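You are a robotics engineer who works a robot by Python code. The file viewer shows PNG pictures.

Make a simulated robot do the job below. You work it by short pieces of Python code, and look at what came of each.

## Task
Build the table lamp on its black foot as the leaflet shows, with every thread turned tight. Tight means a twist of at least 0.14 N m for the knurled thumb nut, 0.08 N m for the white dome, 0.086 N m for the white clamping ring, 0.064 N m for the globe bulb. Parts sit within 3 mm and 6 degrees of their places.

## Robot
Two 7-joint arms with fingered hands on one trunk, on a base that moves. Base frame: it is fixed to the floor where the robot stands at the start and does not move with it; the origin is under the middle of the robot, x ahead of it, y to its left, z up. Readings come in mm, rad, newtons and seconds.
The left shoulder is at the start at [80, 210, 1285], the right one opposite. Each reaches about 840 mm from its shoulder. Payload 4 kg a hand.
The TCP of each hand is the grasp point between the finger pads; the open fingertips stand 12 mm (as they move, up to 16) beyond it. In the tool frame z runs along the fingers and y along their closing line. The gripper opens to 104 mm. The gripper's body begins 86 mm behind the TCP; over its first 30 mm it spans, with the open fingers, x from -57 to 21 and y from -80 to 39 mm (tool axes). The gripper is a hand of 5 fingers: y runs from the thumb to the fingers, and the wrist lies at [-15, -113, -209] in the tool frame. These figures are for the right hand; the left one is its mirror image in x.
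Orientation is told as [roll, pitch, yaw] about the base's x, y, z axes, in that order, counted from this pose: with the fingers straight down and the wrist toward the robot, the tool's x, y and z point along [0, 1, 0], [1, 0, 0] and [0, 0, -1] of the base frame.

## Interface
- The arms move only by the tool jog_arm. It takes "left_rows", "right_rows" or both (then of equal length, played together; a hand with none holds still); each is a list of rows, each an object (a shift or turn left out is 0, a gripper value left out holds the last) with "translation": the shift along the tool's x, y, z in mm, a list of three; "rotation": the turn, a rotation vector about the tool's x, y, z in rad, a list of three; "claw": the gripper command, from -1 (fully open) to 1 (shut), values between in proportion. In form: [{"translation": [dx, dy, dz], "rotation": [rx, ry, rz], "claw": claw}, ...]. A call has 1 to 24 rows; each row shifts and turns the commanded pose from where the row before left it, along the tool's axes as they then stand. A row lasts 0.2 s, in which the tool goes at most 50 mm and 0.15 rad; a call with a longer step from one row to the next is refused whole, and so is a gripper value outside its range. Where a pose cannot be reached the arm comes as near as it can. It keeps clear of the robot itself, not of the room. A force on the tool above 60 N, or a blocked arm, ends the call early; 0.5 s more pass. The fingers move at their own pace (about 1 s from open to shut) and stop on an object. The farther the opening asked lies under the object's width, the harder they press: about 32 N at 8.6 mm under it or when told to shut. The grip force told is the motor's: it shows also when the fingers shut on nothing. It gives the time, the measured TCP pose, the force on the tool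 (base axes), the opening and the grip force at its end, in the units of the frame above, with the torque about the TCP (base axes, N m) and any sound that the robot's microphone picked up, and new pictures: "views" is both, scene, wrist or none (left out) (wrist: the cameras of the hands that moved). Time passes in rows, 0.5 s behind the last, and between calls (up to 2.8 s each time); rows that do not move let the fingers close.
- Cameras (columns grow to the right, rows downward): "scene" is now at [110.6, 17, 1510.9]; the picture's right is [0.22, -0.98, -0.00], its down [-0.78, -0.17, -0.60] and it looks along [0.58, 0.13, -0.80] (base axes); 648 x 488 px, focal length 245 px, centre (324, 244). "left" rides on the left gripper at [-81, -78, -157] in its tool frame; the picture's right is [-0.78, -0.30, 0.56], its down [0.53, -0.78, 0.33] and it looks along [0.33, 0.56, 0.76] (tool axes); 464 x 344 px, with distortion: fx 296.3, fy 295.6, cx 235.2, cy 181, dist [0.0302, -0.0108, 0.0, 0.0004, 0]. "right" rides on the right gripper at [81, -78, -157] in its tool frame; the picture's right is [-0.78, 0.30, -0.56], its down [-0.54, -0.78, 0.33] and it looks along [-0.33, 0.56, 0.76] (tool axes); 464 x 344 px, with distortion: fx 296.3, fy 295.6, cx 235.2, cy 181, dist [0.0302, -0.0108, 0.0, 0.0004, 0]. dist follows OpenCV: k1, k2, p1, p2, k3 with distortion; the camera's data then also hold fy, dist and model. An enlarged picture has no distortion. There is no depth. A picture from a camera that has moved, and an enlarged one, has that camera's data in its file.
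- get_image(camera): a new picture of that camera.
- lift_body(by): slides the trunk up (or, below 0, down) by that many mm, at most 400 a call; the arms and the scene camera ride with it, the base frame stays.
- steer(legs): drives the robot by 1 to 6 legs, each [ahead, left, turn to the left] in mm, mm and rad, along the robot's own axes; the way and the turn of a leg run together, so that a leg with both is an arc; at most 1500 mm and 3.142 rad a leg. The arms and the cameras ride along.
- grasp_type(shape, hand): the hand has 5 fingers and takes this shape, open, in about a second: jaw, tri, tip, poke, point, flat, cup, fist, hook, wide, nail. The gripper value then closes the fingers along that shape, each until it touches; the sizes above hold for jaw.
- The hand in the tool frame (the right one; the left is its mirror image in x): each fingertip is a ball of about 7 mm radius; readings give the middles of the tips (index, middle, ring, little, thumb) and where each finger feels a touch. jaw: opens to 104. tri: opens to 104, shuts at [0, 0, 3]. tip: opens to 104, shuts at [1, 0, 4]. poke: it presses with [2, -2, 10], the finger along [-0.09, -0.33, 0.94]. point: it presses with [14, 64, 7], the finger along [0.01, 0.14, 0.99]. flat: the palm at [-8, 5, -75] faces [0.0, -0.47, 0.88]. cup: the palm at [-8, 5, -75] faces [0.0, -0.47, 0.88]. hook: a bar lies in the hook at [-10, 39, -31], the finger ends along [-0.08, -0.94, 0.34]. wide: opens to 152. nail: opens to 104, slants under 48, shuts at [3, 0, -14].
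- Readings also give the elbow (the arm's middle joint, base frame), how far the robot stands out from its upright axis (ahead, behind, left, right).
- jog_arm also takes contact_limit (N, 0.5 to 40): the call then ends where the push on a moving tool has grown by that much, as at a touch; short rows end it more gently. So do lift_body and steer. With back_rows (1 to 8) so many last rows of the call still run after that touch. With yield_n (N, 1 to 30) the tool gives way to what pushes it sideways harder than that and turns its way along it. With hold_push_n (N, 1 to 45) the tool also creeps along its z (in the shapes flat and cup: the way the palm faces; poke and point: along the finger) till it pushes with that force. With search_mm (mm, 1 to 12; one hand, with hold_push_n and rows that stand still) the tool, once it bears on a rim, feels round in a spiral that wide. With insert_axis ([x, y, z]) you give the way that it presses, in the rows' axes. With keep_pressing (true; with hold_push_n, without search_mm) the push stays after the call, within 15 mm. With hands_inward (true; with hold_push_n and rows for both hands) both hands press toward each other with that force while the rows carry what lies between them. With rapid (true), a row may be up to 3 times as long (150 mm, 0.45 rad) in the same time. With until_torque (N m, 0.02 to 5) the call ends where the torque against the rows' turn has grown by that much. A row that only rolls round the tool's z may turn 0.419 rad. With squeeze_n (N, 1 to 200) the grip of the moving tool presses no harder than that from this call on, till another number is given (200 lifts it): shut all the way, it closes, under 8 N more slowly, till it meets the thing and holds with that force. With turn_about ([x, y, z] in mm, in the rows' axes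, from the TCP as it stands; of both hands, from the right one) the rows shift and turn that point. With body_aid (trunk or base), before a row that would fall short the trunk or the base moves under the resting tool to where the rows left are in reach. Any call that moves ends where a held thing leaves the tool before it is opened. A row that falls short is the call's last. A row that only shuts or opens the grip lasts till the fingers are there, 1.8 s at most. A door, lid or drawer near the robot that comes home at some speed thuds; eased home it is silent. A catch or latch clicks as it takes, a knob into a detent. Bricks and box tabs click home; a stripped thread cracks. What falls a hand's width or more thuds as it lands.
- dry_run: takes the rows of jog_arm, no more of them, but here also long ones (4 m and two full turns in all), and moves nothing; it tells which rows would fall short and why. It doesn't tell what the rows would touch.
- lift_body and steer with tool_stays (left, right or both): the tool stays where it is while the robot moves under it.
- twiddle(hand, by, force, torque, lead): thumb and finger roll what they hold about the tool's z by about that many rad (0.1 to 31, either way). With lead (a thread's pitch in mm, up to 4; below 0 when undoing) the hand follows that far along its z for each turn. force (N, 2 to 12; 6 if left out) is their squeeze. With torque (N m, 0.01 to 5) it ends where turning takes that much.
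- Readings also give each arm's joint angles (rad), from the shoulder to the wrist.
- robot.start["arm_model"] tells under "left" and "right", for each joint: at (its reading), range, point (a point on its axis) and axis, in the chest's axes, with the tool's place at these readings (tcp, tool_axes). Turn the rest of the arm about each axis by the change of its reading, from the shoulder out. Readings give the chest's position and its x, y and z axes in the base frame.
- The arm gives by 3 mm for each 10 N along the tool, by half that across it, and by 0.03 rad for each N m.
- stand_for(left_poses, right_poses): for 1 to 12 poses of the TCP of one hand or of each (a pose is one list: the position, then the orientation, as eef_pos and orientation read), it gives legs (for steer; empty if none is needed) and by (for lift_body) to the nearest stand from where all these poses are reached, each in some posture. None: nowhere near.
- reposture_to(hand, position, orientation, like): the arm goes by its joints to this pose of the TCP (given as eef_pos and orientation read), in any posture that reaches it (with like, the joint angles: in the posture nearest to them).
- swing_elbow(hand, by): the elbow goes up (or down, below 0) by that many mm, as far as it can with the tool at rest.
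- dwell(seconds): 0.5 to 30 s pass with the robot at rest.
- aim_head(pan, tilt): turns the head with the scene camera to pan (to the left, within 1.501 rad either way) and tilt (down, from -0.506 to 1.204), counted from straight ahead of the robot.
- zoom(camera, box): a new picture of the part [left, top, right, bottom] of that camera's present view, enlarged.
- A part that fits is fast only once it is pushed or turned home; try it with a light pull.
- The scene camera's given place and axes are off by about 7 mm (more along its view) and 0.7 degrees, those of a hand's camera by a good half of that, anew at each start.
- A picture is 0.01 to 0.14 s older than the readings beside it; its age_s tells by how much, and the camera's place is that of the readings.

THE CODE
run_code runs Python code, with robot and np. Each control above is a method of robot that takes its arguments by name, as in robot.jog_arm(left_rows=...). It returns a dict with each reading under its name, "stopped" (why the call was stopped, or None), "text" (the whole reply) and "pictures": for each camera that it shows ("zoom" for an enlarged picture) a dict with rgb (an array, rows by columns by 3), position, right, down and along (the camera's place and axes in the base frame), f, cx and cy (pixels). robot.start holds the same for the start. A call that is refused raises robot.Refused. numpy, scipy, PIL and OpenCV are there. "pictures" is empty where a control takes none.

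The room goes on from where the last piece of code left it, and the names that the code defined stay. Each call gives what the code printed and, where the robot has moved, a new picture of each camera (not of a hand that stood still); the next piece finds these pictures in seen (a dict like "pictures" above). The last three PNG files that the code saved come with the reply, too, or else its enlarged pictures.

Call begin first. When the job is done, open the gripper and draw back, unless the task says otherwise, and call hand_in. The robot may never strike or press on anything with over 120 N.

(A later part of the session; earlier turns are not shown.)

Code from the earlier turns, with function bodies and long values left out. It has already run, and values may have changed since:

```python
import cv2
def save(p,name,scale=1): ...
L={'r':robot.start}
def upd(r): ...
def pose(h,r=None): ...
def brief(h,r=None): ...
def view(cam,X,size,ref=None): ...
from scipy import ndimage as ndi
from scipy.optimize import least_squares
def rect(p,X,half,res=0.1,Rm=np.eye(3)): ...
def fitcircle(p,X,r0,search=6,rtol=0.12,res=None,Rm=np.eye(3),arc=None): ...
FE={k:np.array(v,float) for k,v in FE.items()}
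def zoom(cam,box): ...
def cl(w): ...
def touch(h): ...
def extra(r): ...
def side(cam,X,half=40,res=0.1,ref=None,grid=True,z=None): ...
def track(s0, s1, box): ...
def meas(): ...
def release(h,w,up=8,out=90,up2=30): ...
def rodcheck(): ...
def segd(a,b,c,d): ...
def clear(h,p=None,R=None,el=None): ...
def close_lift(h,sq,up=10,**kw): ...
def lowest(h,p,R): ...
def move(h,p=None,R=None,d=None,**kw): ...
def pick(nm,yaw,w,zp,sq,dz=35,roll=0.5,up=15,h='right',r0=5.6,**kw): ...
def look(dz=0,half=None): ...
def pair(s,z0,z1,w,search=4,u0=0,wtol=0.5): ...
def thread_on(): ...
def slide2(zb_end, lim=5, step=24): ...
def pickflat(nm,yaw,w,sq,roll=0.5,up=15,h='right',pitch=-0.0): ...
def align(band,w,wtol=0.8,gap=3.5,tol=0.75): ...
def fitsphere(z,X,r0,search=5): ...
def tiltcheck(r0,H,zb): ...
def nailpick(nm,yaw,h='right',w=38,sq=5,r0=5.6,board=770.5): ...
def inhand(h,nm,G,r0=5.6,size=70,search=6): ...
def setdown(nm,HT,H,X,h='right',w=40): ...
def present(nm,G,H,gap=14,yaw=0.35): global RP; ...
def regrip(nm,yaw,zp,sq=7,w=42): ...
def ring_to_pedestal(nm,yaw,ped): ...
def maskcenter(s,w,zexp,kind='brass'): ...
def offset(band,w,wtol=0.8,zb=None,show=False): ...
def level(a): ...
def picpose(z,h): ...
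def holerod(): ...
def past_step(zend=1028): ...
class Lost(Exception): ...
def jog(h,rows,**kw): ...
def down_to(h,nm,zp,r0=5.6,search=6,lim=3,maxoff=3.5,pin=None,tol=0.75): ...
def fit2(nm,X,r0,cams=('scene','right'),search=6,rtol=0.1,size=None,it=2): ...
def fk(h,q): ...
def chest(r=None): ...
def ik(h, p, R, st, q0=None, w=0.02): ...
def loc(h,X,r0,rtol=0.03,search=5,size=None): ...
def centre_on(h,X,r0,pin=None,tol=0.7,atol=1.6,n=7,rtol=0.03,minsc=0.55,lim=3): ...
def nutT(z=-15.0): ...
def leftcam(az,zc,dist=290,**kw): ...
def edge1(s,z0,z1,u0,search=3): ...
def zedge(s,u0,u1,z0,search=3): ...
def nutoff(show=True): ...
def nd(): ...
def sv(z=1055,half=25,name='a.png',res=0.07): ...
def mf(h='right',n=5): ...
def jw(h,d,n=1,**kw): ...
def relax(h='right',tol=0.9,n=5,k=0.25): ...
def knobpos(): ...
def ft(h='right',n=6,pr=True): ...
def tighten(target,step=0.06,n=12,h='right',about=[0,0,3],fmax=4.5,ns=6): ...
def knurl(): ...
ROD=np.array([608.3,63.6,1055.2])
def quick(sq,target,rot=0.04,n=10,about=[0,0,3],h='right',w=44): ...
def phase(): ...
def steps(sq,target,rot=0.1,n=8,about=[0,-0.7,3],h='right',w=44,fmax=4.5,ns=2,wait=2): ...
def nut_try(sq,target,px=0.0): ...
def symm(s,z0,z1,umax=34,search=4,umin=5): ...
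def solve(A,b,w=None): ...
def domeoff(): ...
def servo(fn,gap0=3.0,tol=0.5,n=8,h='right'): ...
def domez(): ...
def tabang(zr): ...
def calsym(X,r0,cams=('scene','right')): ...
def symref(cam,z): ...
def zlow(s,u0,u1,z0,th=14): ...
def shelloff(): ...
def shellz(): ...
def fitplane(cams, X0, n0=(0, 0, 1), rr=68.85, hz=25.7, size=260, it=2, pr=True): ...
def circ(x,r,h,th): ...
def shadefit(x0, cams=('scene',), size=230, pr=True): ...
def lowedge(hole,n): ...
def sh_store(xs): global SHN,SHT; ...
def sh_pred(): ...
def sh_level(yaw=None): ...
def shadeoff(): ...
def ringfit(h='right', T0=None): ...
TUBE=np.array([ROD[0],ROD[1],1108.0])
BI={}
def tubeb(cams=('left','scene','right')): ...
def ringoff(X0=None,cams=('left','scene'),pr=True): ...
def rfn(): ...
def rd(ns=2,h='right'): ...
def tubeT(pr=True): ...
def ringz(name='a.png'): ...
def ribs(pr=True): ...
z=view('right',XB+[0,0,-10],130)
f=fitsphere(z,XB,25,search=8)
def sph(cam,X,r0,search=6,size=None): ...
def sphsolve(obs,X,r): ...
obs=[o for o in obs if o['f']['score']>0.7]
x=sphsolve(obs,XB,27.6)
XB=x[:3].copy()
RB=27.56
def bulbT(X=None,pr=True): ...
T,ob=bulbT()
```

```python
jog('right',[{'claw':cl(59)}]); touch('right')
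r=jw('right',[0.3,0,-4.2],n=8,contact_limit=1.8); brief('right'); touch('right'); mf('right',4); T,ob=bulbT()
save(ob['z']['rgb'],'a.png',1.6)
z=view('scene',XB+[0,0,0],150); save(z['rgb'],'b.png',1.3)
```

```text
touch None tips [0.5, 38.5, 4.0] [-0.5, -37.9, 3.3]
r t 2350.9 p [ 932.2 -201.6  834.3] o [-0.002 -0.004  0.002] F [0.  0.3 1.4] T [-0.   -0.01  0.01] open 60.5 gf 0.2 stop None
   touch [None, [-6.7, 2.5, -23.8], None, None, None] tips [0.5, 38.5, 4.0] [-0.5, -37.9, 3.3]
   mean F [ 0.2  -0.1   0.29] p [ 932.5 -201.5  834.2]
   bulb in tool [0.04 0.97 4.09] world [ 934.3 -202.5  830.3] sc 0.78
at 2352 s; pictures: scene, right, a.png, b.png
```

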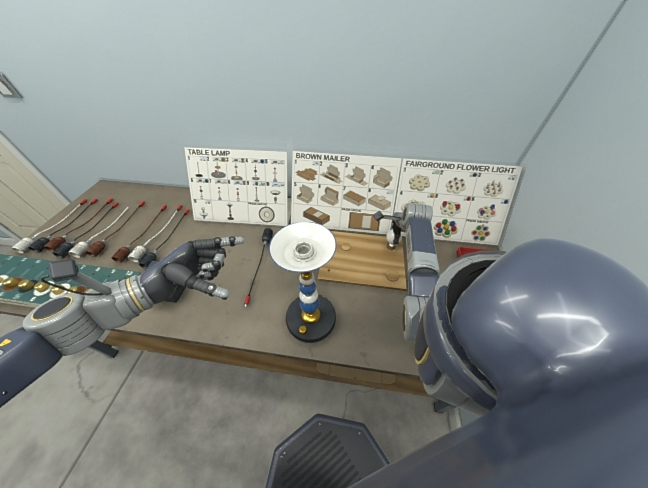

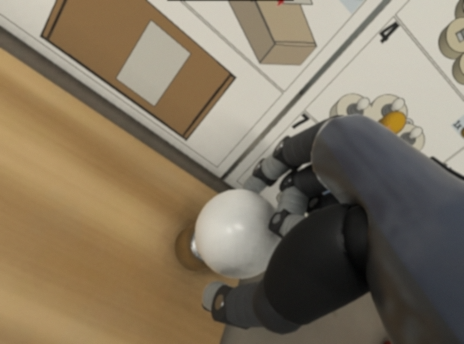

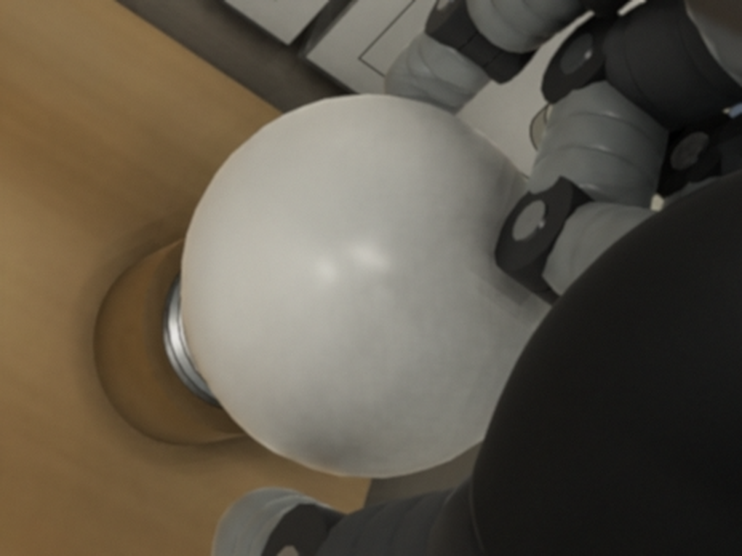

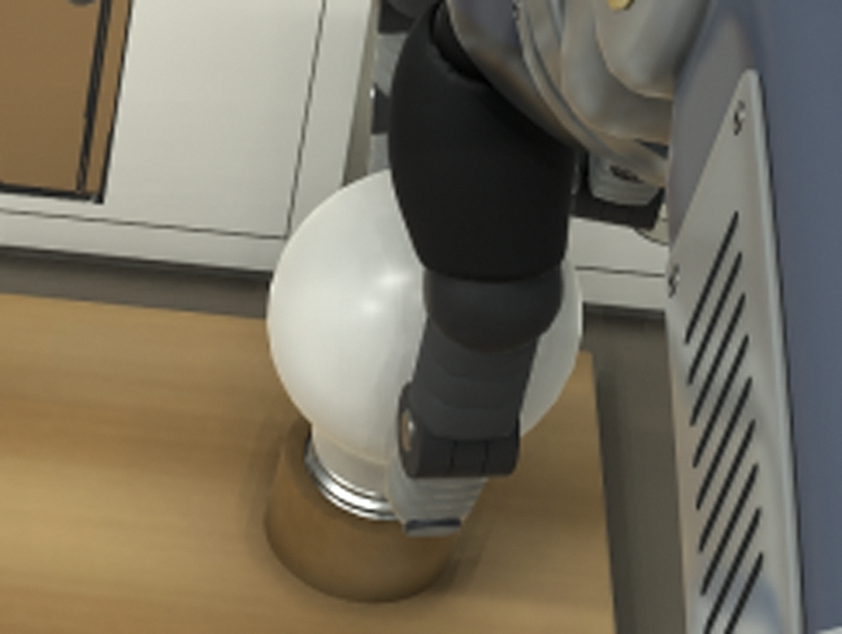

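```python
jog('right',[{'translation':[-0.2,1.0,0]}],contact_limit=3); T,ob=bulbT(); touch('right')
r=jog('right',[{'claw':1}],squeeze_n=5); r=jog('right',[{},{}]); brief('right'); touch('right'); T,ob=bulbT()
save(ob['z']['rgb'],'a.png',1.6); mf('right',4)
```

```text
bulb in tool [ 0.02 -0.32  4.26] world [ 934.2 -202.7  830.6] sc 0.73
   touch None tips [0.5, 38.5, 4.0] [-0.1, -38.3, 3.2]
r t 2354.3 p [ 934.3 -201.1  835.5] o [-0.002 -0.004  0.002] F [-0.4  0.1  0.6] T [0.04 0.01 0.02] open 49.4 gf 5.1 stop None
   touch [[-1.0, 25.8, 4.3], None, None, None, [-1.9, -27.4, 3.1]] tips [-0.1, 30.8, 3.8] [-0.5, -34.4, 2.1]
   bulb in tool [-2.24  1.51  9.09] world [ 935.9 -204.9  825.4] sc 0.63
   mean F [ 0.06  0.23 -0.07] p [ 934.4 -201.1  835.5]
at 2355 s; pictures: scene, right, a.png
```

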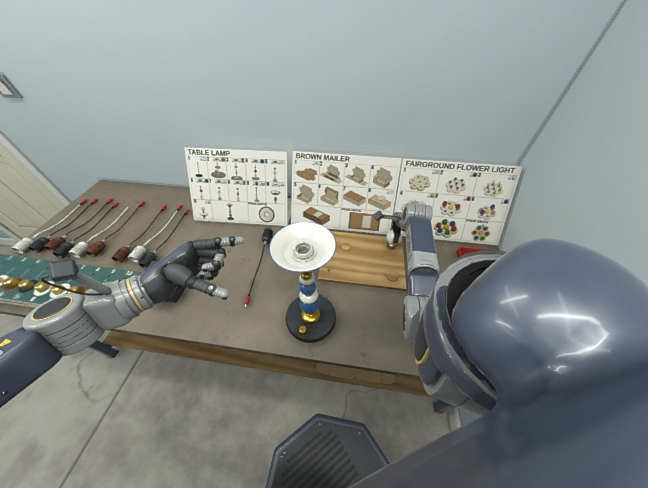

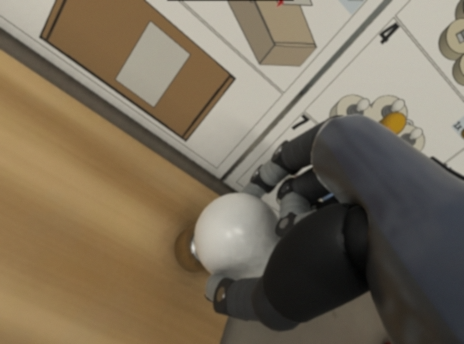

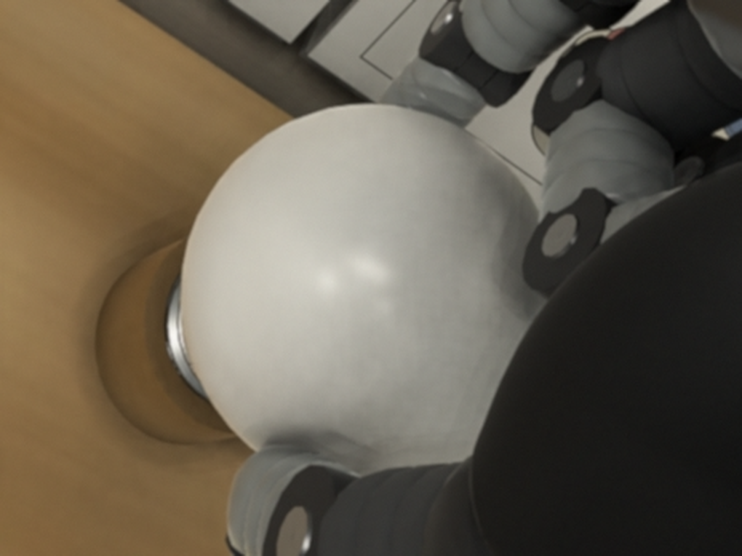

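```python
BOX=None
def bulbpic():
    z=zoom('right',[150,170,320,296]); return z
def bulbfix(z,T0=np.array([0,-1.2,4.0])):
    pp,RR=picpose(z,'right'); X=pp+RR@T0; d=X-z['position']; D=np.linalg.norm(d); d/=D
    a=np.cross(d,RR@[0,0,-1.]); a/=np.linalg.norm(a); b=np.cross(a,d)
    im,n=rect(z,X,34,0.1,np.stack([b,-a,d],1)); g=cv2.GaussianBlur(im.astype(np.float32),(0,0),2)
    ths=np.radians(np.arange(60,262,3.)); pts=[]
    for t in ths:
        rr=np.arange(23,32,0.05); xs=n+rr/0.1*np.cos(t); ys=n+rr/0.1*np.sin(t)
        v=np.stack([ndi.map_coordinates(g[...,k],[ys,xs],order=1) for k in range(3)],1); G=np.linalg.norm(np.gradient(v,axis=0),axis=1); j=G.argmax(); pts.append([rr[j]*np.cos(t),rr[j]*np.sin(t)])
    pts=np.array(pts); r0=RB*D/np.sqrt(D*D-RB*RB)
    s=least_squares(lambda q:np.hypot(*(pts-q[:2]).T)-q[2],[0,0,r0],loss='cauchy',f_scale=0.1)
    for p_ in pts: cv2.circle(im,(int(n+p_[0]/0.1),int(n+p_[1]/0.1)),2,(255,0,0),-1)
    print('   silhouette centre right/down',s.x[:2].round(2),'r %.2f (nominal %.2f)'%(s.x[2],r0),'inl',(np.abs(s.fun)<0.2).sum()); return s.x,im
z0=bulbpic(); bulbfix(z0)
r=jw('right',[0,0,8],n=6,contact_limit=3); brief('right'); touch('right'); mf('right',5)
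z1=bulbpic(); bulbfix(z1)
upd(robot.dwell(seconds=8)); brief('right'); touch('right')
z2=bulbpic(); _,im=bulbfix(z2); save(np.hstack([z0['rgb'],z1['rgb'],z2['rgb']]),'a.png'); save(im,'b.png')
```

```text
silhouette centre right/down [ 0.63 -0.2 ] r 27.87 (nominal 27.86) inl 55
r t 2356.8 p [ 933.7 -202.6  842. ] o [-0.002 -0.004  0.002] F [ 0.3  0.2 -1.6] T [0.01 0.   0.  ] open 49.4 gf 4.8 stop None
   touch [[-1.2, 25.7, 4.5], None, None, None, [-1.2, -28.3, 2.3]] tips [-0.1, 30.8, 3.8] [-0.5, -34.4, 2.1]
   mean F [ 0.24  0.19 -0.65] p [ 933.8 -202.5  841.6]
   silhouette centre right/down [ 1.13 -0.45] r 27.81 (nominal 27.86) inl 52
r t 2365.9 p [ 934.4 -202.9  841.6] o [-0.002 -0.004  0.002] F [-0.1  0.4 -0.8] T [ 0.01 -0.02  0.01] open 49.3 gf 4.9 stop None
   touch [[-0.7, 25.2, 4.1], None, None, None, [-1.3, -28.3, 3.2]] tips [-0.1, 30.8, 3.8] [-0.6, -34.3, 2.4]
   silhouette centre right/down [ 0.87 -0.15] r 27.83 (nominal 27.86) inl 55
at 2366 s; pictures: scene, right, a.png, b.png
```

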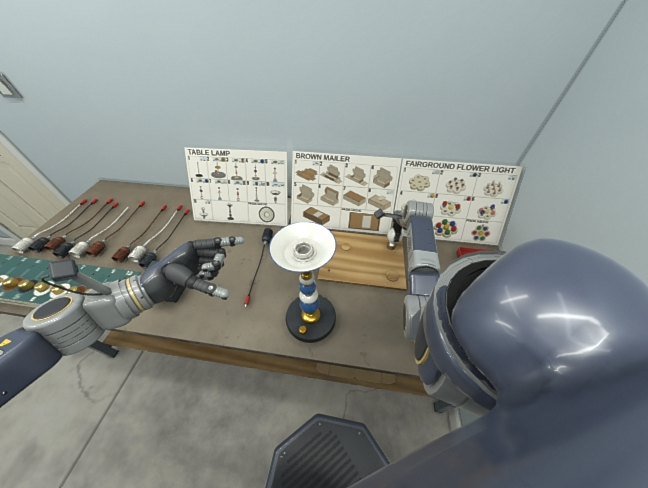

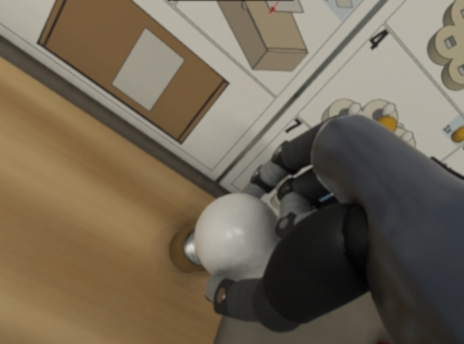

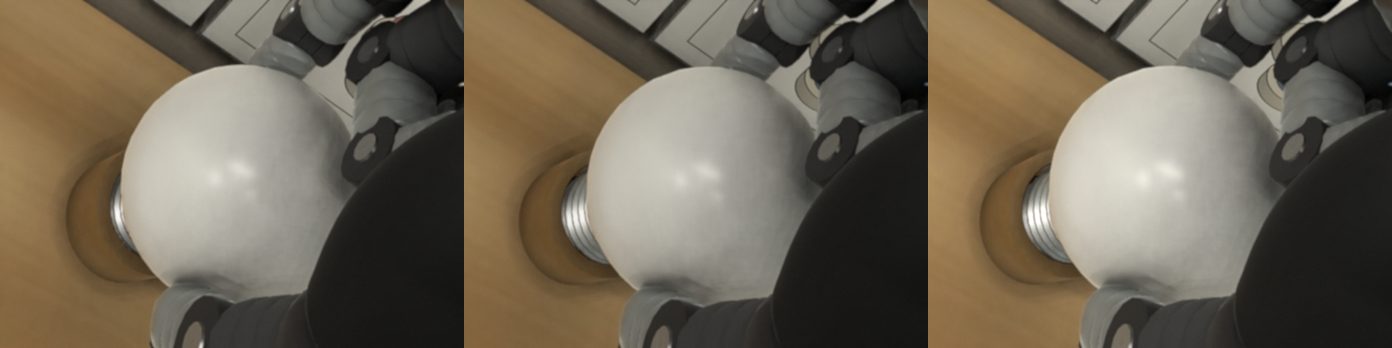

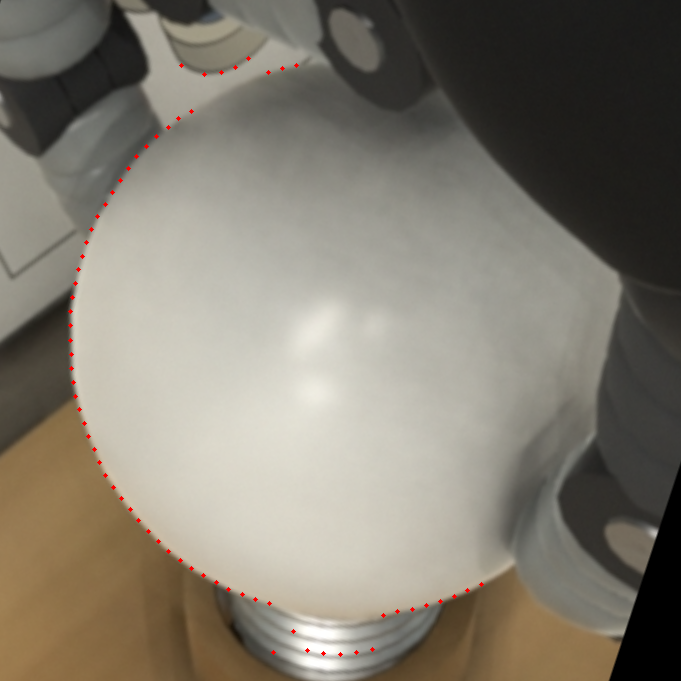

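```python
for i in range(3):
    upd(robot.dwell(seconds=5)); touch('right'); bulbfix(bulbpic())
brief('right')
```

```text
touch [[-1.2, 26.3, 4.0], None, None, None, [-1.2, -27.6, 3.2]] tips [-0.1, 30.8, 3.8] [-0.6, -34.3, 2.4]
   silhouette centre right/down [ 0.88 -0.17] r 27.84 (nominal 27.86) inl 55
   touch [[-1.2, 25.8, 4.4], None, None, None, [-2.0, -27.6, 3.0]] tips [-0.1, 30.8, 3.8] [-0.8, -33.5, 3.0]
   silhouette centre right/down [ 1.02 -0.37] r 27.76 (nominal 27.86) inl 55
   touch [[-1.5, 26.0, 3.9], None, None, None, [-1.8, -27.4, 2.5]] tips [-0.1, 30.8, 3.8] [-0.8, -33.5, 3.0]
   silhouette centre right/down [ 0.99 -0.14] r 27.78 (nominal 27.86) inl 56
r t 2380.9 p [ 934.4 -202.9  841.5] o [-0.002 -0.004  0.002] F [-0.6 -0.4 -0.8] T [0.   0.   0.03] open 49.0 gf 5.1 stop None
at 2381 s; pictures: scene, 4217_zoom.png, 4219_zoom.png, 4221_zoom.png
```

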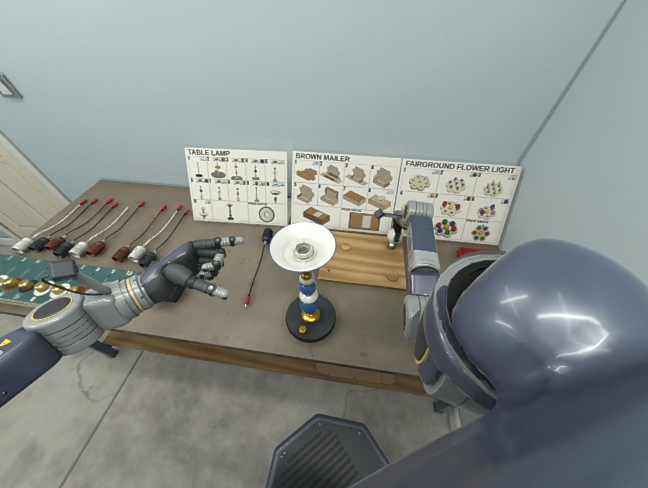

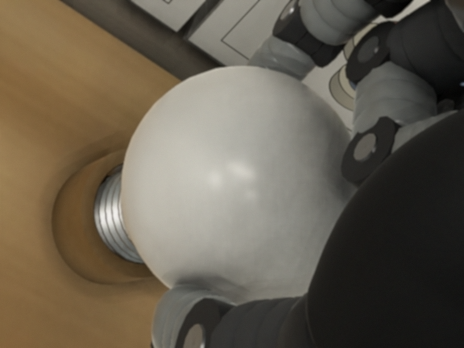

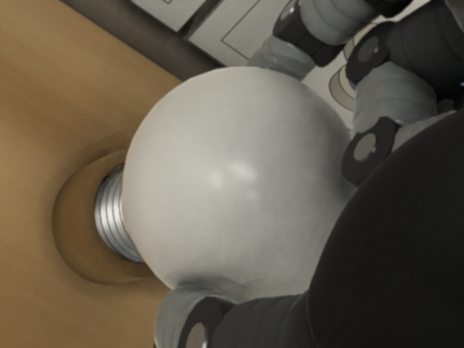

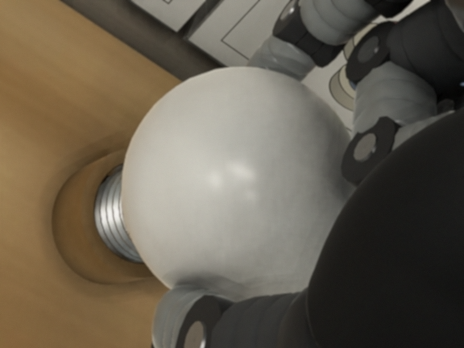

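```python
r=jw('right',[0,0,30],n=12,contact_limit=4); brief('right'); touch('right'); bulbfix(bulbpic())
z=view('scene',pose('right')[0]+[0,0,-30],170); save(z['rgb'],'b.png',1.3)
print([l for l in L['r']['text'].split('\n') if 'trunk travel' in l])
if not r['stopped']:
    move('right',p=[830,-203,900],step=12); bulbfix(bulbpic())
    move('right',p=[720,-190,940],R=[0,0,0.45],step=12,astep=0.06); touch('right'); _,im=bulbfix(bulbpic()); save(im,'a.png')
```

```text
r t 2383.7 p [ 934.6 -202.1  872.7] o [-0.002 -0.004  0.002] F [-0.2  0.6 -0.6] T [ 0.05 -0.01  0.04] open 49.0 gf 4.9 stop None
   touch [[-1.0, 25.8, 3.9], None, None, None, [-2.4, -27.9, 3.1]] tips [-0.1, 30.8, 3.8] [-0.8, -33.5, 3.0]
   silhouette centre right/down [ 1.11 -0.27] r 27.85 (nominal 27.86) inl 57
['trunk travel left (down, up): [-657.0, 183.0]']
r t 2386.2 p [ 829.9 -203.   902.1] o [-0.002 -0.004  0.002] F [-0.  -0.1 -1.2] T [-0.03  0.03 -0.01] open 49.2 gf 4.7 stop None
   silhouette centre right/down [ 1.16 -0.34] r 27.90 (nominal 27.86) inl 61
r t 2388.7 p [ 717.6 -189.9  937.9] o [-0.002  0.003  0.454] F [-0.6  0.4  0. ] T [0. 0. 0.] open 49.2 gf 4.3 stop None
   touch [[-0.5, 26.3, 3.5], None, None, None, [-1.9, -27.6, 2.7]] tips [-0.1, 30.8, 3.8] [0.1, -34.3, 2.7]
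   silhouette centre right/down [ 1.2  -0.39] r 27.84 (nominal 27.86) inl 55
at 2389 s; pictures: scene, right, b.png, a.png
```

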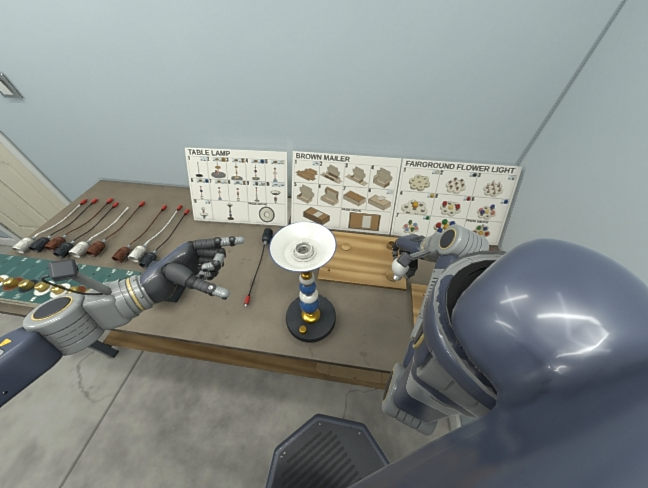

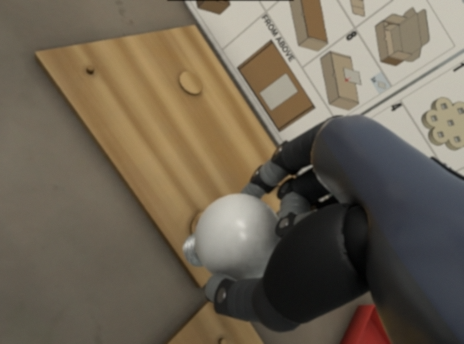

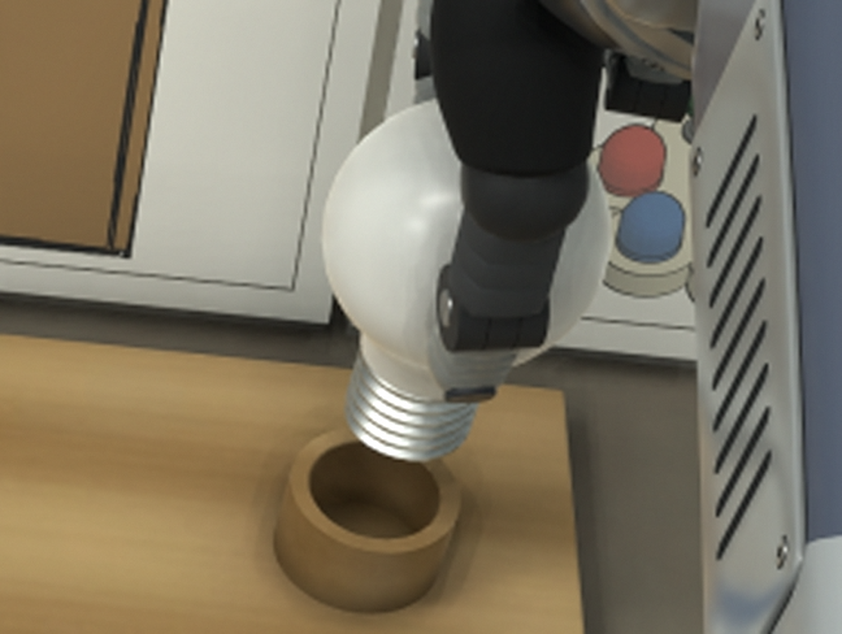

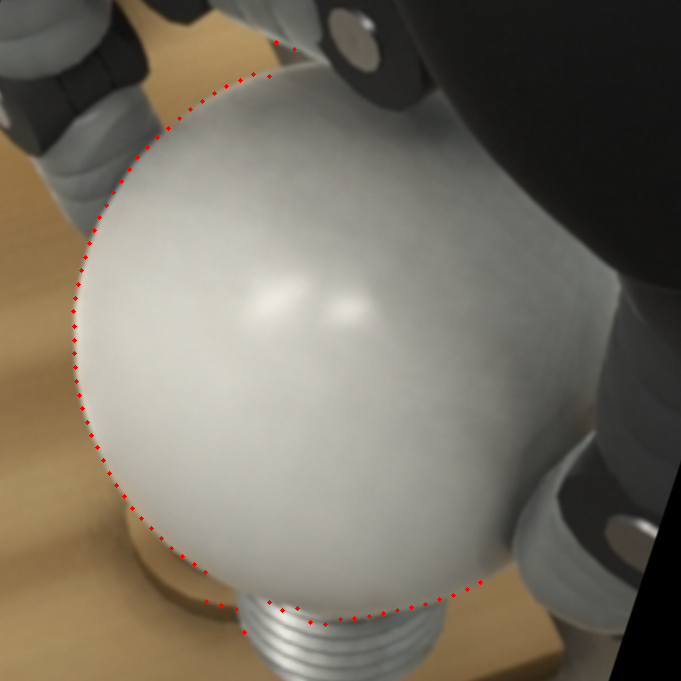

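```python
r=upd(robot.lift_body(by=85,tool_stays='left')); extra(r); brief('right')
move('right',p=[690,-170,1080],R=[0,0,0.9],step=12,astep=0.06); bulbfix(bulbpic())
r=upd(robot.lift_body(by=85,tool_stays='left')); extra(r); brief('right'); brief('left'); print(chest()[0])
move('right',p=[670,-110,1205],R=[0,0,1.1],step=12,astep=0.06); bulbfix(bulbpic())
tubeb(('left','scene'))
assert pose('right')[0][2]>1198
move('right',p=[ROD[0],ROD[1],1203],R=[0,0,1.38],step=12,astep=0.06); bulbfix(bulbpic()); touch('right'); clear('right')
s=sv(1160,70,res=0.17)
z=view('scene',[ROD[0],ROD[1],1150],190); save(z['rgb'],'c.png',1.3)
```

```text
r t 2390.7 p [ 717.5 -190.2 1023. ] o [-0.002  0.005  0.454] F [-0.4 -0.7  0.5] T [-0.03  0.01 -0.01] open 49.2 gf 5.2 stop None
r t 2392.7 p [ 690.3 -167.8 1079.1] o [0.    0.001 0.896] F [ 0.7  0.3 -1.2] T [ 0.01  0.03 -0.06] open 49.2 gf 5.0 stop None
   silhouette centre right/down [ 1.26 -0.43] r 27.85 (nominal 27.86) inl 53
r t 2394.7 p [ 689.1 -170.3 1164.7] o [ 0.004 -0.002  0.894] F [-0.3  0.  -0.3] T [ 0.01 -0.02 -0.01] open 49.2 gf 5.2 stop None
l t 2394.7 p [ 514.8  171.3 1155.6] o [-1.452  0.005  0.136] F [ 0.1 -0.4  0.3] T [ 0.01  0.02 -0.01] open 98.7 gf 0.0 stop None
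[ 167.48   -62.288 1448.5  ]
r t 2396.6 p [ 670.4 -110.1 1203.4] o [0.    0.001 1.102] F [ 0.   0.3 -0.5] T [-0.05  0.02 -0.03] open 49.2 gf 5.0 stop None
   silhouette centre right/down [ 1.23 -0.45] r 27.78 (nominal 27.86) inl 59
  tube left [ 2.26 -3.82  0.  ] r 16.94 sc 0.95
  tube scene [ 0.08 -0.3   0.  ] r 16.68 sc 0.99
r t 2400.7 p [ 606.4   64.8 1204.9] o [0.    0.    1.381] F [-0.5  0.2 -1. ] T [ 0.02 -0.01  0.  ] open 49.0 gf 5.3 stop None
   silhouette centre right/down [ 1.45 -0.75] r 27.78 (nominal 27.86) inl 41
   touch [[-0.9, 26.4, 4.2], None, None, None, [-2.5, -28.7, 3.1]] tips [-0.1, 30.8, 3.8] [0.1, -34.3, 2.7]
   clr rod: forearm 211 wrist 201 cam 226 palm 141 | elbow [ 489. -204. 1181.] wrist [ 600.  -49. 1414.] q [ 0.96  0.49 -0.79  2.11  0.81 -1.8  -0.32]
at 2401 s; pictures: scene, right, b.png, a.png, c.png
```

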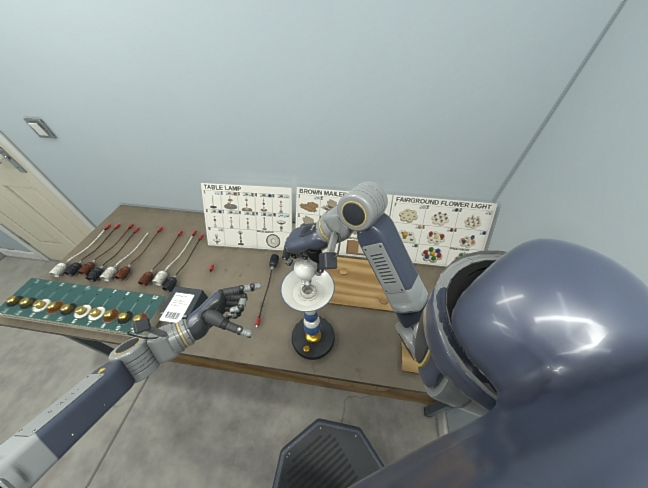

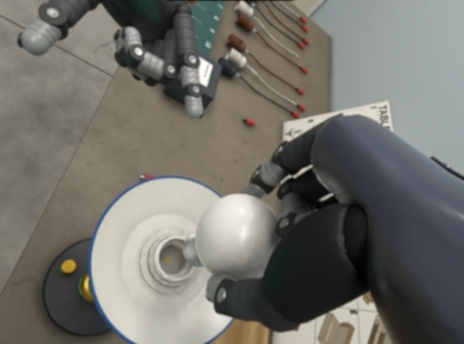

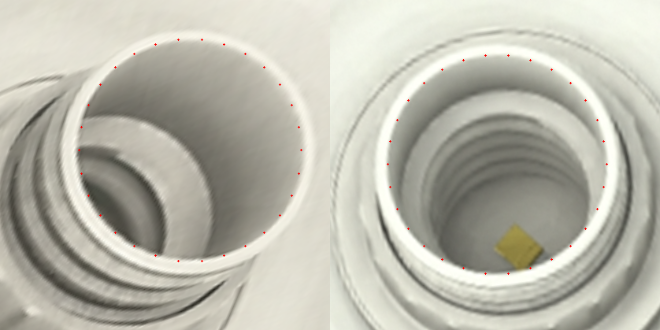

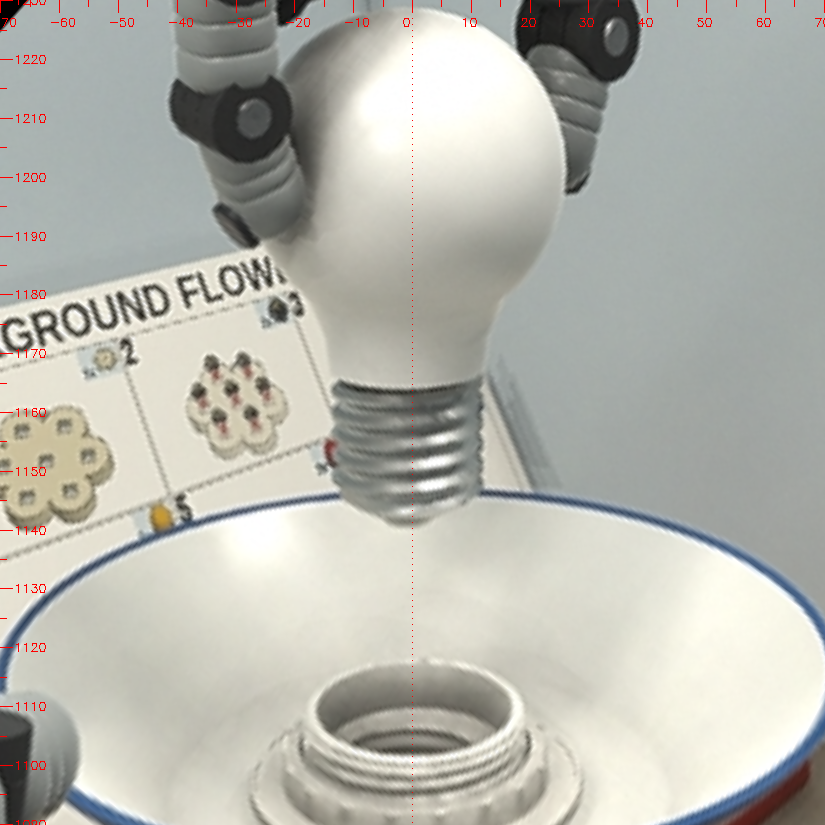

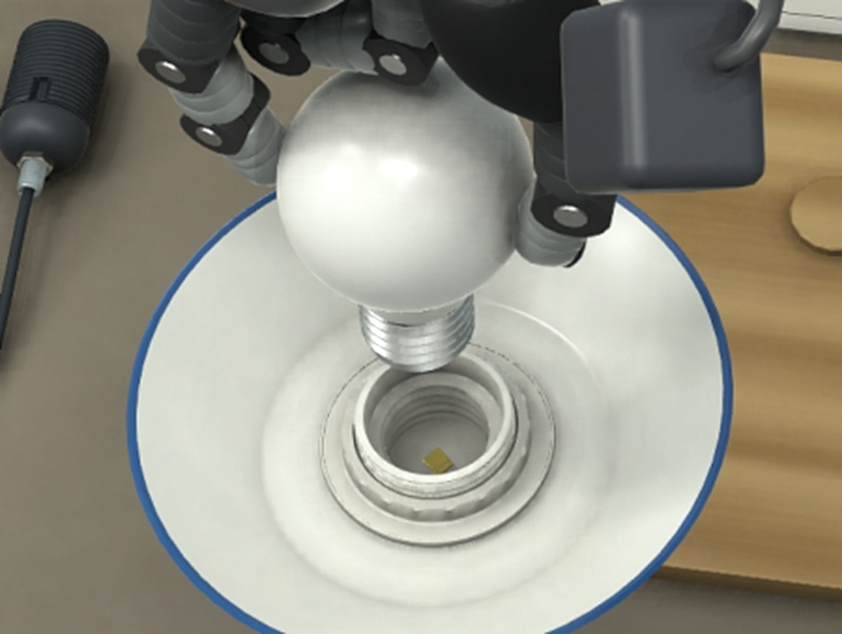

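```python
move('right',d=[0.8,-2,-27],step=5)
def bulboff(name='a.png'):
    p,R=pose('right'); C=p+R@[-0.8,-1.6,4]; A=[];bs=[];bb=[];ims=[];txt=''
    for cam in ('left','scene'):
        z=view(cam,[ROD[0],ROD[1],(C[2]+1100)/2],190)
        ft_=fitcircle(z,[ROD[0],ROD[1],1101.5],19.4,search=7,rtol=0.02,res=0.12) if False else fitcircle(z,TUBE+BI[cam],16.75,search=4,rtol=0.015,res=0.12)
        fs=fitsphere(z,C,27.7,search=6)
        s=side(cam,[ROD[0],ROD[1],round(C[2]-40)],42,res=0.1,z=z); e=s['e']
        ut=(ft_['X']-ROD)@e; us=(fs['X']-ROD)@e
        ims.append(s['im']); A.append(e); bs.append(us-ut)
        txt+=' | %s tube %.2f (sc %.2f) sphere %.2f (sc %.2f r %.1f)'%(cam,ut,ft_['score'],us-ut,fs['score'],fs['r'])
        try:
            zb=C[2]-(49 if cam=='left' else 50); q=pair(s,zb-3.6,zb+3.6,25.4,u0=ut,wtol=1.0); bb.append(q[0]-ut); txt+=' base %.2f %s'%(q[0]-ut,np.round(q[1:],1))
        except Exception as ex: txt+=' base? '+str(ex); bb.append(np.nan)
    print(txt); ds,_=solve(A,bs); db,_=solve(A,np.nan_to_num(bb)); print('  sphere d',ds.round(2),'base d',db.round(2),'lean deg',np.degrees((ds-db)/49).round(1),'tip z %.1f'%(C[2]-59.5))
    save(np.hstack(ims),name); return ds,db,C[2]-59.5
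bulboff(); bulbfix(bulbpic());
```

```text
r t 2402.4 p [ 606.7   58.7 1176.2] o [0.    0.    1.381] F [-0.6 -0.4  0. ] T [-0.01 -0.    0.01] open 49.0 gf 4.5 stop None
 | left tube 0.36 (sc 0.86) sphere 1.80 (sc 0.53 r 27.3) base 2.00 [24.9  0.7] | scene tube 0.40 (sc 0.66) sphere 4.11 (sc 0.63 r 27.2) base 3.56 [25.9  0.8]
  sphere d [ 0.89 -4.02] base d [ 0.31 -3.61] lean deg [ 0.7 -0.5] tip z 1112.7
   silhouette centre right/down [ 1.49 -0.55] r 27.91 (nominal 27.86) inl 50
at 2402 s; pictures: scene, right, a.png
```

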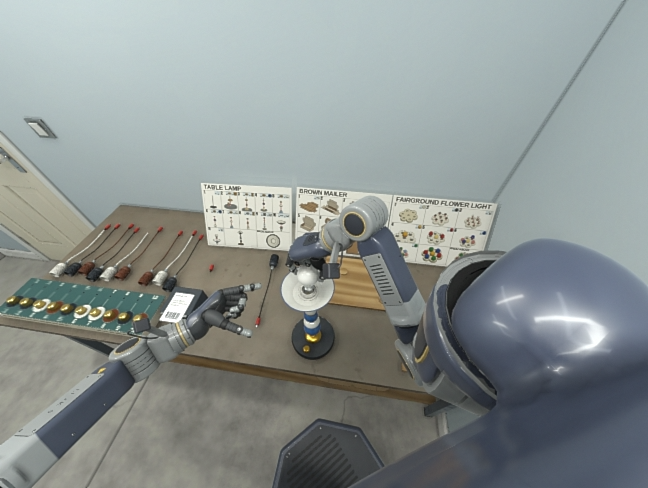

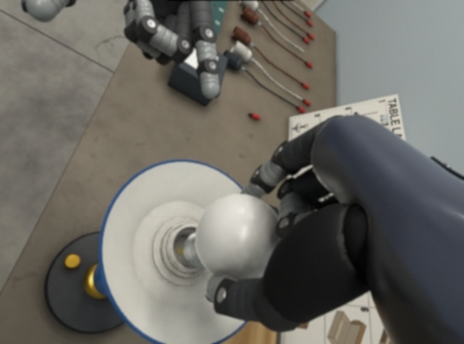

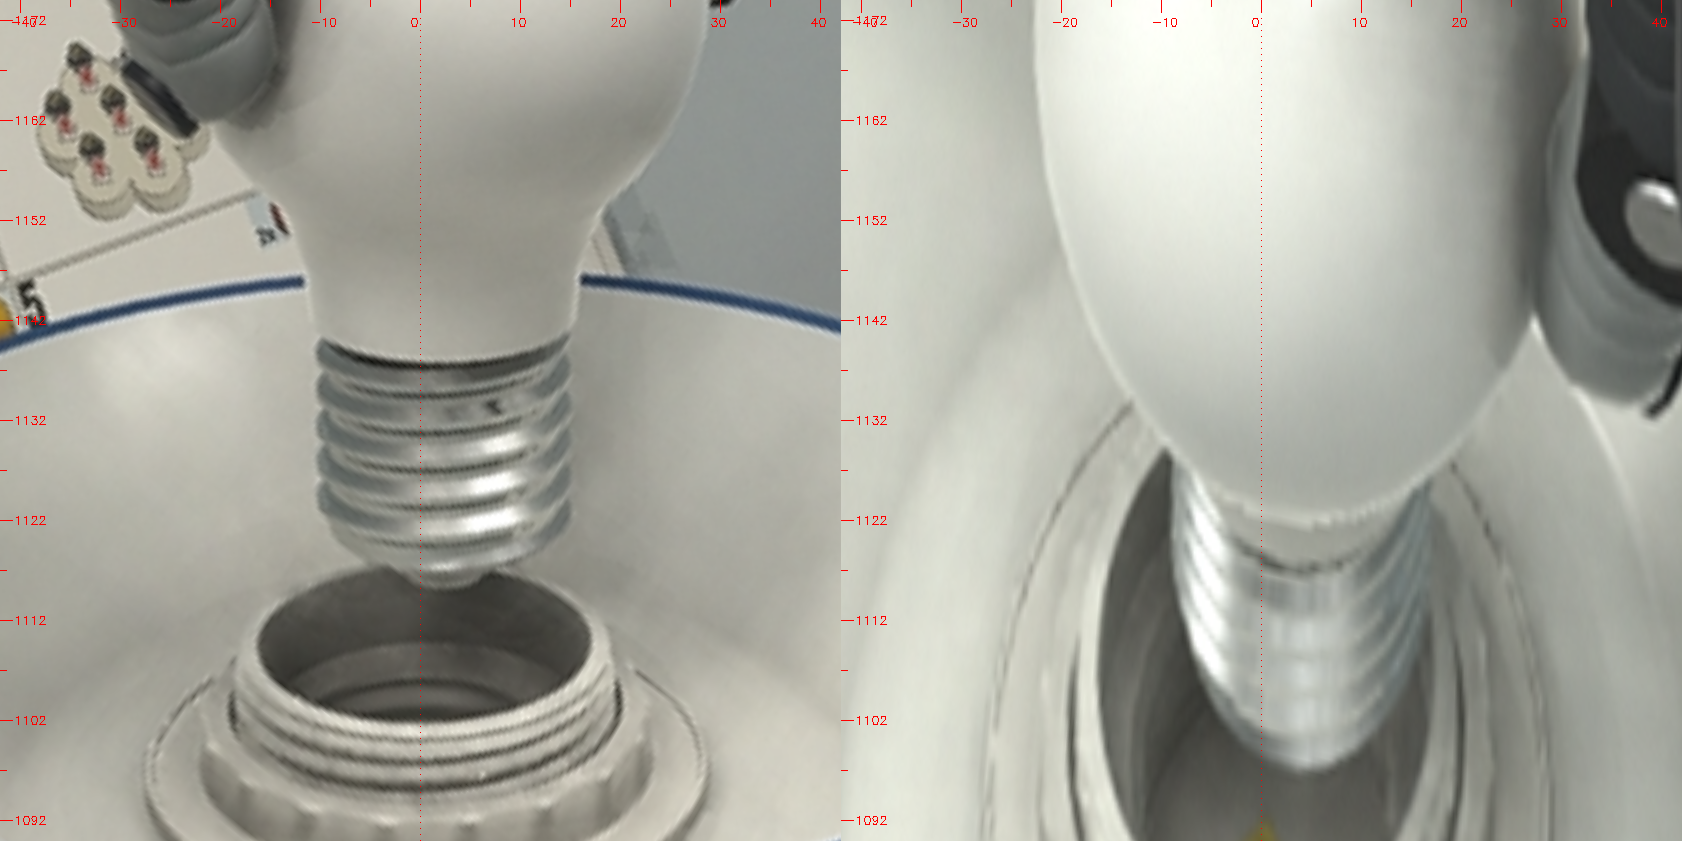

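```python
ds,db,tz=bulboff()
for i in range(8):
    d=db*0.75+ds*0.25
    if np.linalg.norm(d)>6: break
    if np.linalg.norm(d)<0.45 and tz<1106: break
    dz=-min(5,max(0,tz-1104)) if np.linalg.norm(d)<1.5 else 0
    jw('right',[-0.65*d[0],-0.65*d[1],dz],n=2 if dz<-2 else 1); ds,db,tz=bulboff()
brief('right'); touch('right')
```

```text
| left tube 0.35 (sc 0.86) sphere 1.82 (sc 0.53 r 27.3) base 2.00 [24.9  0.7] | scene tube 0.40 (sc 0.66) sphere 4.16 (sc 0.64 r 27.2) base 3.50 [26.   0.8]
  sphere d [ 0.9  -4.07] base d [ 0.27 -3.56] lean deg [ 0.7 -0.6] tip z 1112.7
 | left tube 0.35 (sc 0.86) sphere 0.41 (sc 0.55 r 27.2) base 0.65 [25.2  0.8] | scene tube 0.35 (sc 0.69) sphere 2.06 (sc 0.63 r 27.1) base 1.40 [25.7  0.7]
  sphere d [ 0.96 -1.88] base d [ 0.26 -1.38] lean deg [ 0.8 -0.6] tip z 1114.5
 | left tube 0.39 (sc 0.88) sphere 0.54 (sc 0.53 r 27.2) base 0.77 [25.1  0.9] | scene tube 0.40 (sc 0.70) sphere 2.10 (sc 0.64 r 27.1) base 0.41 [24.4  0.7]
  sphere d [ 0.86 -1.95] base d [-0.53 -0.57] lean deg [ 1.6 -1.6] tip z 1114.6
 | left tube 0.34 (sc 0.75) sphere -0.09 (sc 0.53 r 27.2) base 0.11 [25.5  0.8] | scene tube 0.39 (sc 0.67) sphere -0.06 (sc 0.63 r 27.4) base -0.64 [25.9  1. ]
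  sphere d [0.06 0.08] base d [-0.55  0.51] lean deg [ 0.7 -0.5] tip z 1109.5
 | left tube 0.40 (sc 0.68) sphere -0.72 (sc 0.56 r 27.1) base -0.37 [25.5  0.9] | scene tube 0.24 (sc 0.60) sphere -0.28 (sc 0.64 r 27.4) base -1.09 [25.9  1. ]
  sphere d [0.56 0.44] base d [-0.35  1.03] lean deg [ 1.1 -0.7] tip z 1103.3
 | left tube 0.35 (sc 0.67) sphere -0.69 (sc 0.56 r 27.2) base -0.31 [25.5  0.9] | scene tube 0.33 (sc 0.60) sphere -0.25 (sc 0.64 r 27.3) base -1.03 [26.  1.]
  sphere d [0.56 0.41] base d [-0.37  0.97] lean deg [ 1.1 -0.6] tip z 1103.5
 | left tube 0.28 (sc 0.64) sphere -0.59 (sc 0.56 r 27.2) base -0.37 [25.4  0.9] | scene tube 0.34 (sc 0.62) sphere -0.08 (sc 0.65 r 27.2) base -0.64 [25.8  1. ]
  sphere d [0.57 0.24] base d [-0.04  0.65] lean deg [ 0.7 -0.5] tip z 1103.8
 | left tube 0.24 (sc 0.66) sphere 0.00 (sc 0.57 r 27.2) base 0.23 [25.3  0.8] | scene tube 0.46 (sc 0.62) sphere 1.51 (sc 0.63 r 27.1) base 1.04 [25.8  1. ]
  sphere d [ 1.02 -1.28] base d [ 0.46 -0.95] lean deg [ 0.7 -0.4] tip z 1104.7
 | left tube 0.34 (sc 0.65) sphere -0.09 (sc 0.55 r 27.3) base 0.08 [25.4  0.9] | scene tube 0.33 (sc 0.60) sphere 0.87 (sc 0.64 r 27.4) base 0.17 [26.  1.]
  sphere d [ 0.68 -0.71] base d [ 0.03 -0.17] lean deg [ 0.8 -0.6] tip z 1103.2
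r t 2406.6 p [ 607.1   62.7 1166.7] o [0.    0.    1.381] F [ 0.1  0.2 -0.4] T [0.02 0.01 0.01] open 49.0 gf 4.6 stop None
   touch [[-1.3, 26.2, 3.9], None, None, None, [-2.8, -28.4, 3.3]] tips [-0.1, 30.8, 3.8] [0.1, -34.3, 2.7]
at 2407 s; pictures: scene, right, a.png
```

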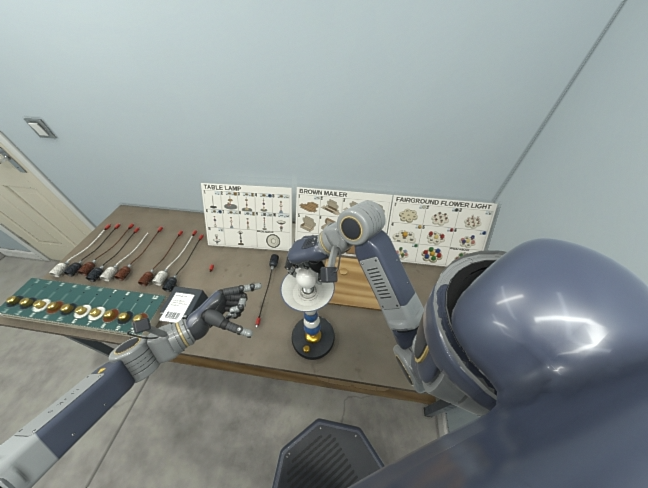

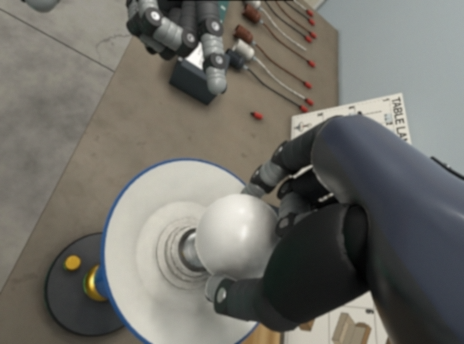

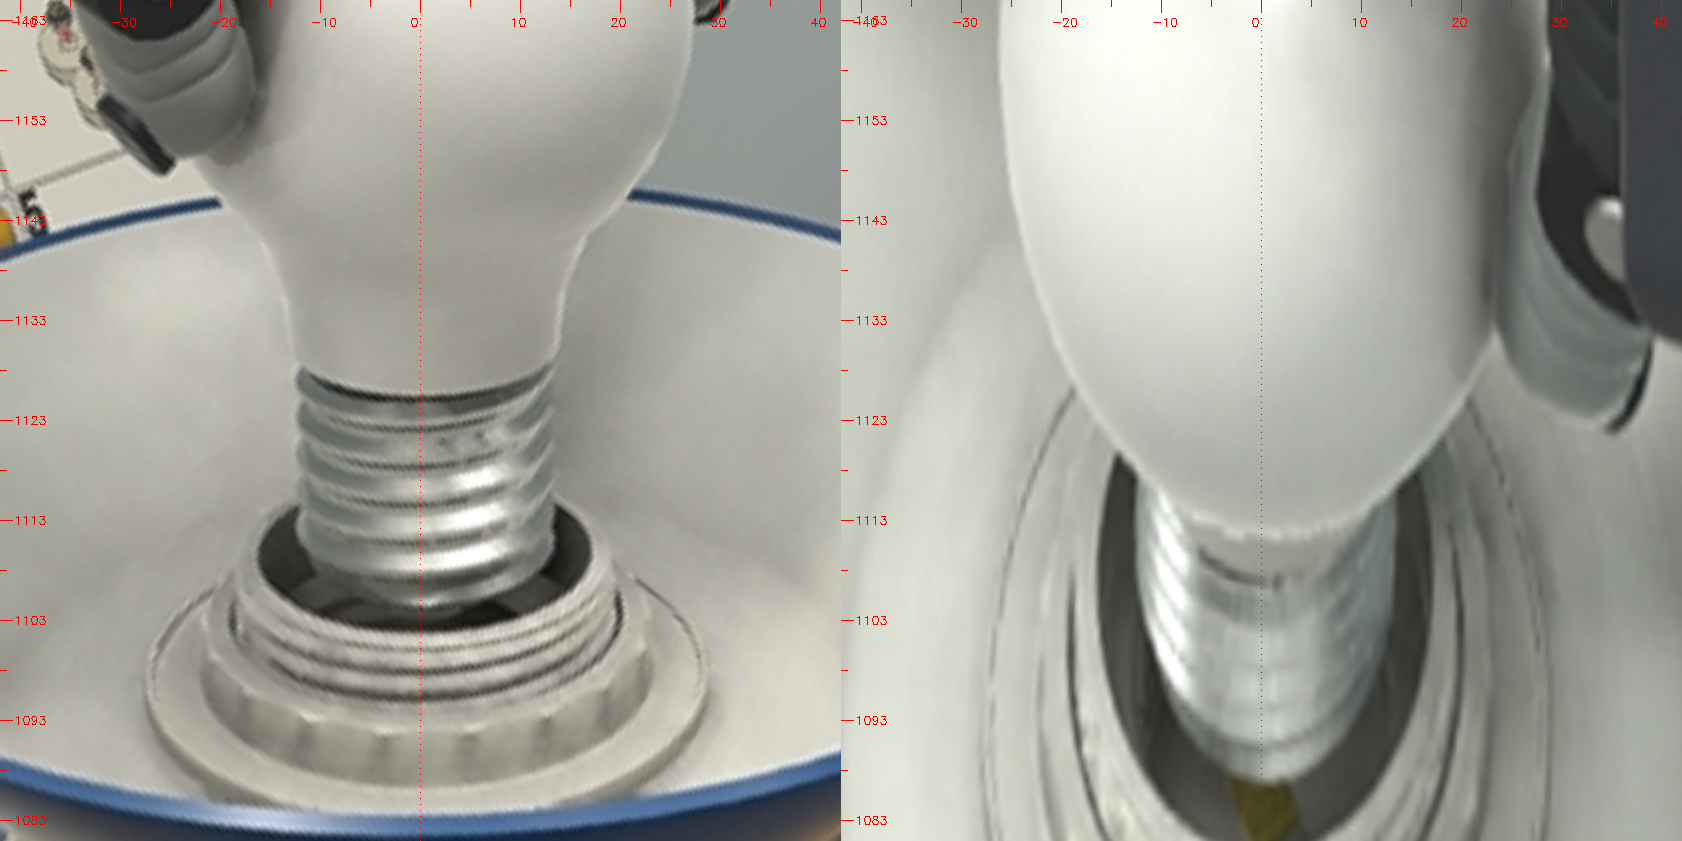

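```python
F0=mf('right',5)
r=jw('right',[0,0,-20],n=24,contact_limit=1.8); brief('right'); touch('right'); F=mf('right',5)
ds,db,tz=bulboff(); bulbfix(bulbpic());
```

```text
mean F [ 0.1   0.16 -0.23] p [ 607.3   62.6 1166.7]
r t 2410.6 p [ 608.2   62.9 1159.7] o [0.    0.    1.381] F [-0.2  0.1 -0.5] T [-0.03 -0.01  0.02] open 48.9 gf 5.3 stop stopped in row 12 (right hand): the force on the tool changed by as much as was asked; the commanded pose now lies on the row's line, as far along as the tool got
   touch [[-1.3, 25.8, 4.2], None, None, None, [-1.8, -29.1, 3.6]] tips [-0.1, 30.8, 3.8] [0.1, -34.3, 2.7]
   mean F [-0.62  0.23 -0.31] p [ 608.3   62.8 1159.7]
 | left tube 0.61 (sc 0.66) sphere -0.55 (sc 0.55 r 27.3) base 0.29 [25.6  0.9] | scene tube 0.91 (sc 0.51) sphere 0.00 (sc 0.65 r 27.2) base -0.04 [25.5  1. ]
  sphere d [0.58 0.16] base d [-0.33 -0.05] lean deg [1.1 0.2] tip z 1096.2
   silhouette centre right/down [ 1.58 -0.57] r 27.95 (nominal 27.86) inl 58
at 2412 s; pictures: scene, right, a.png
```

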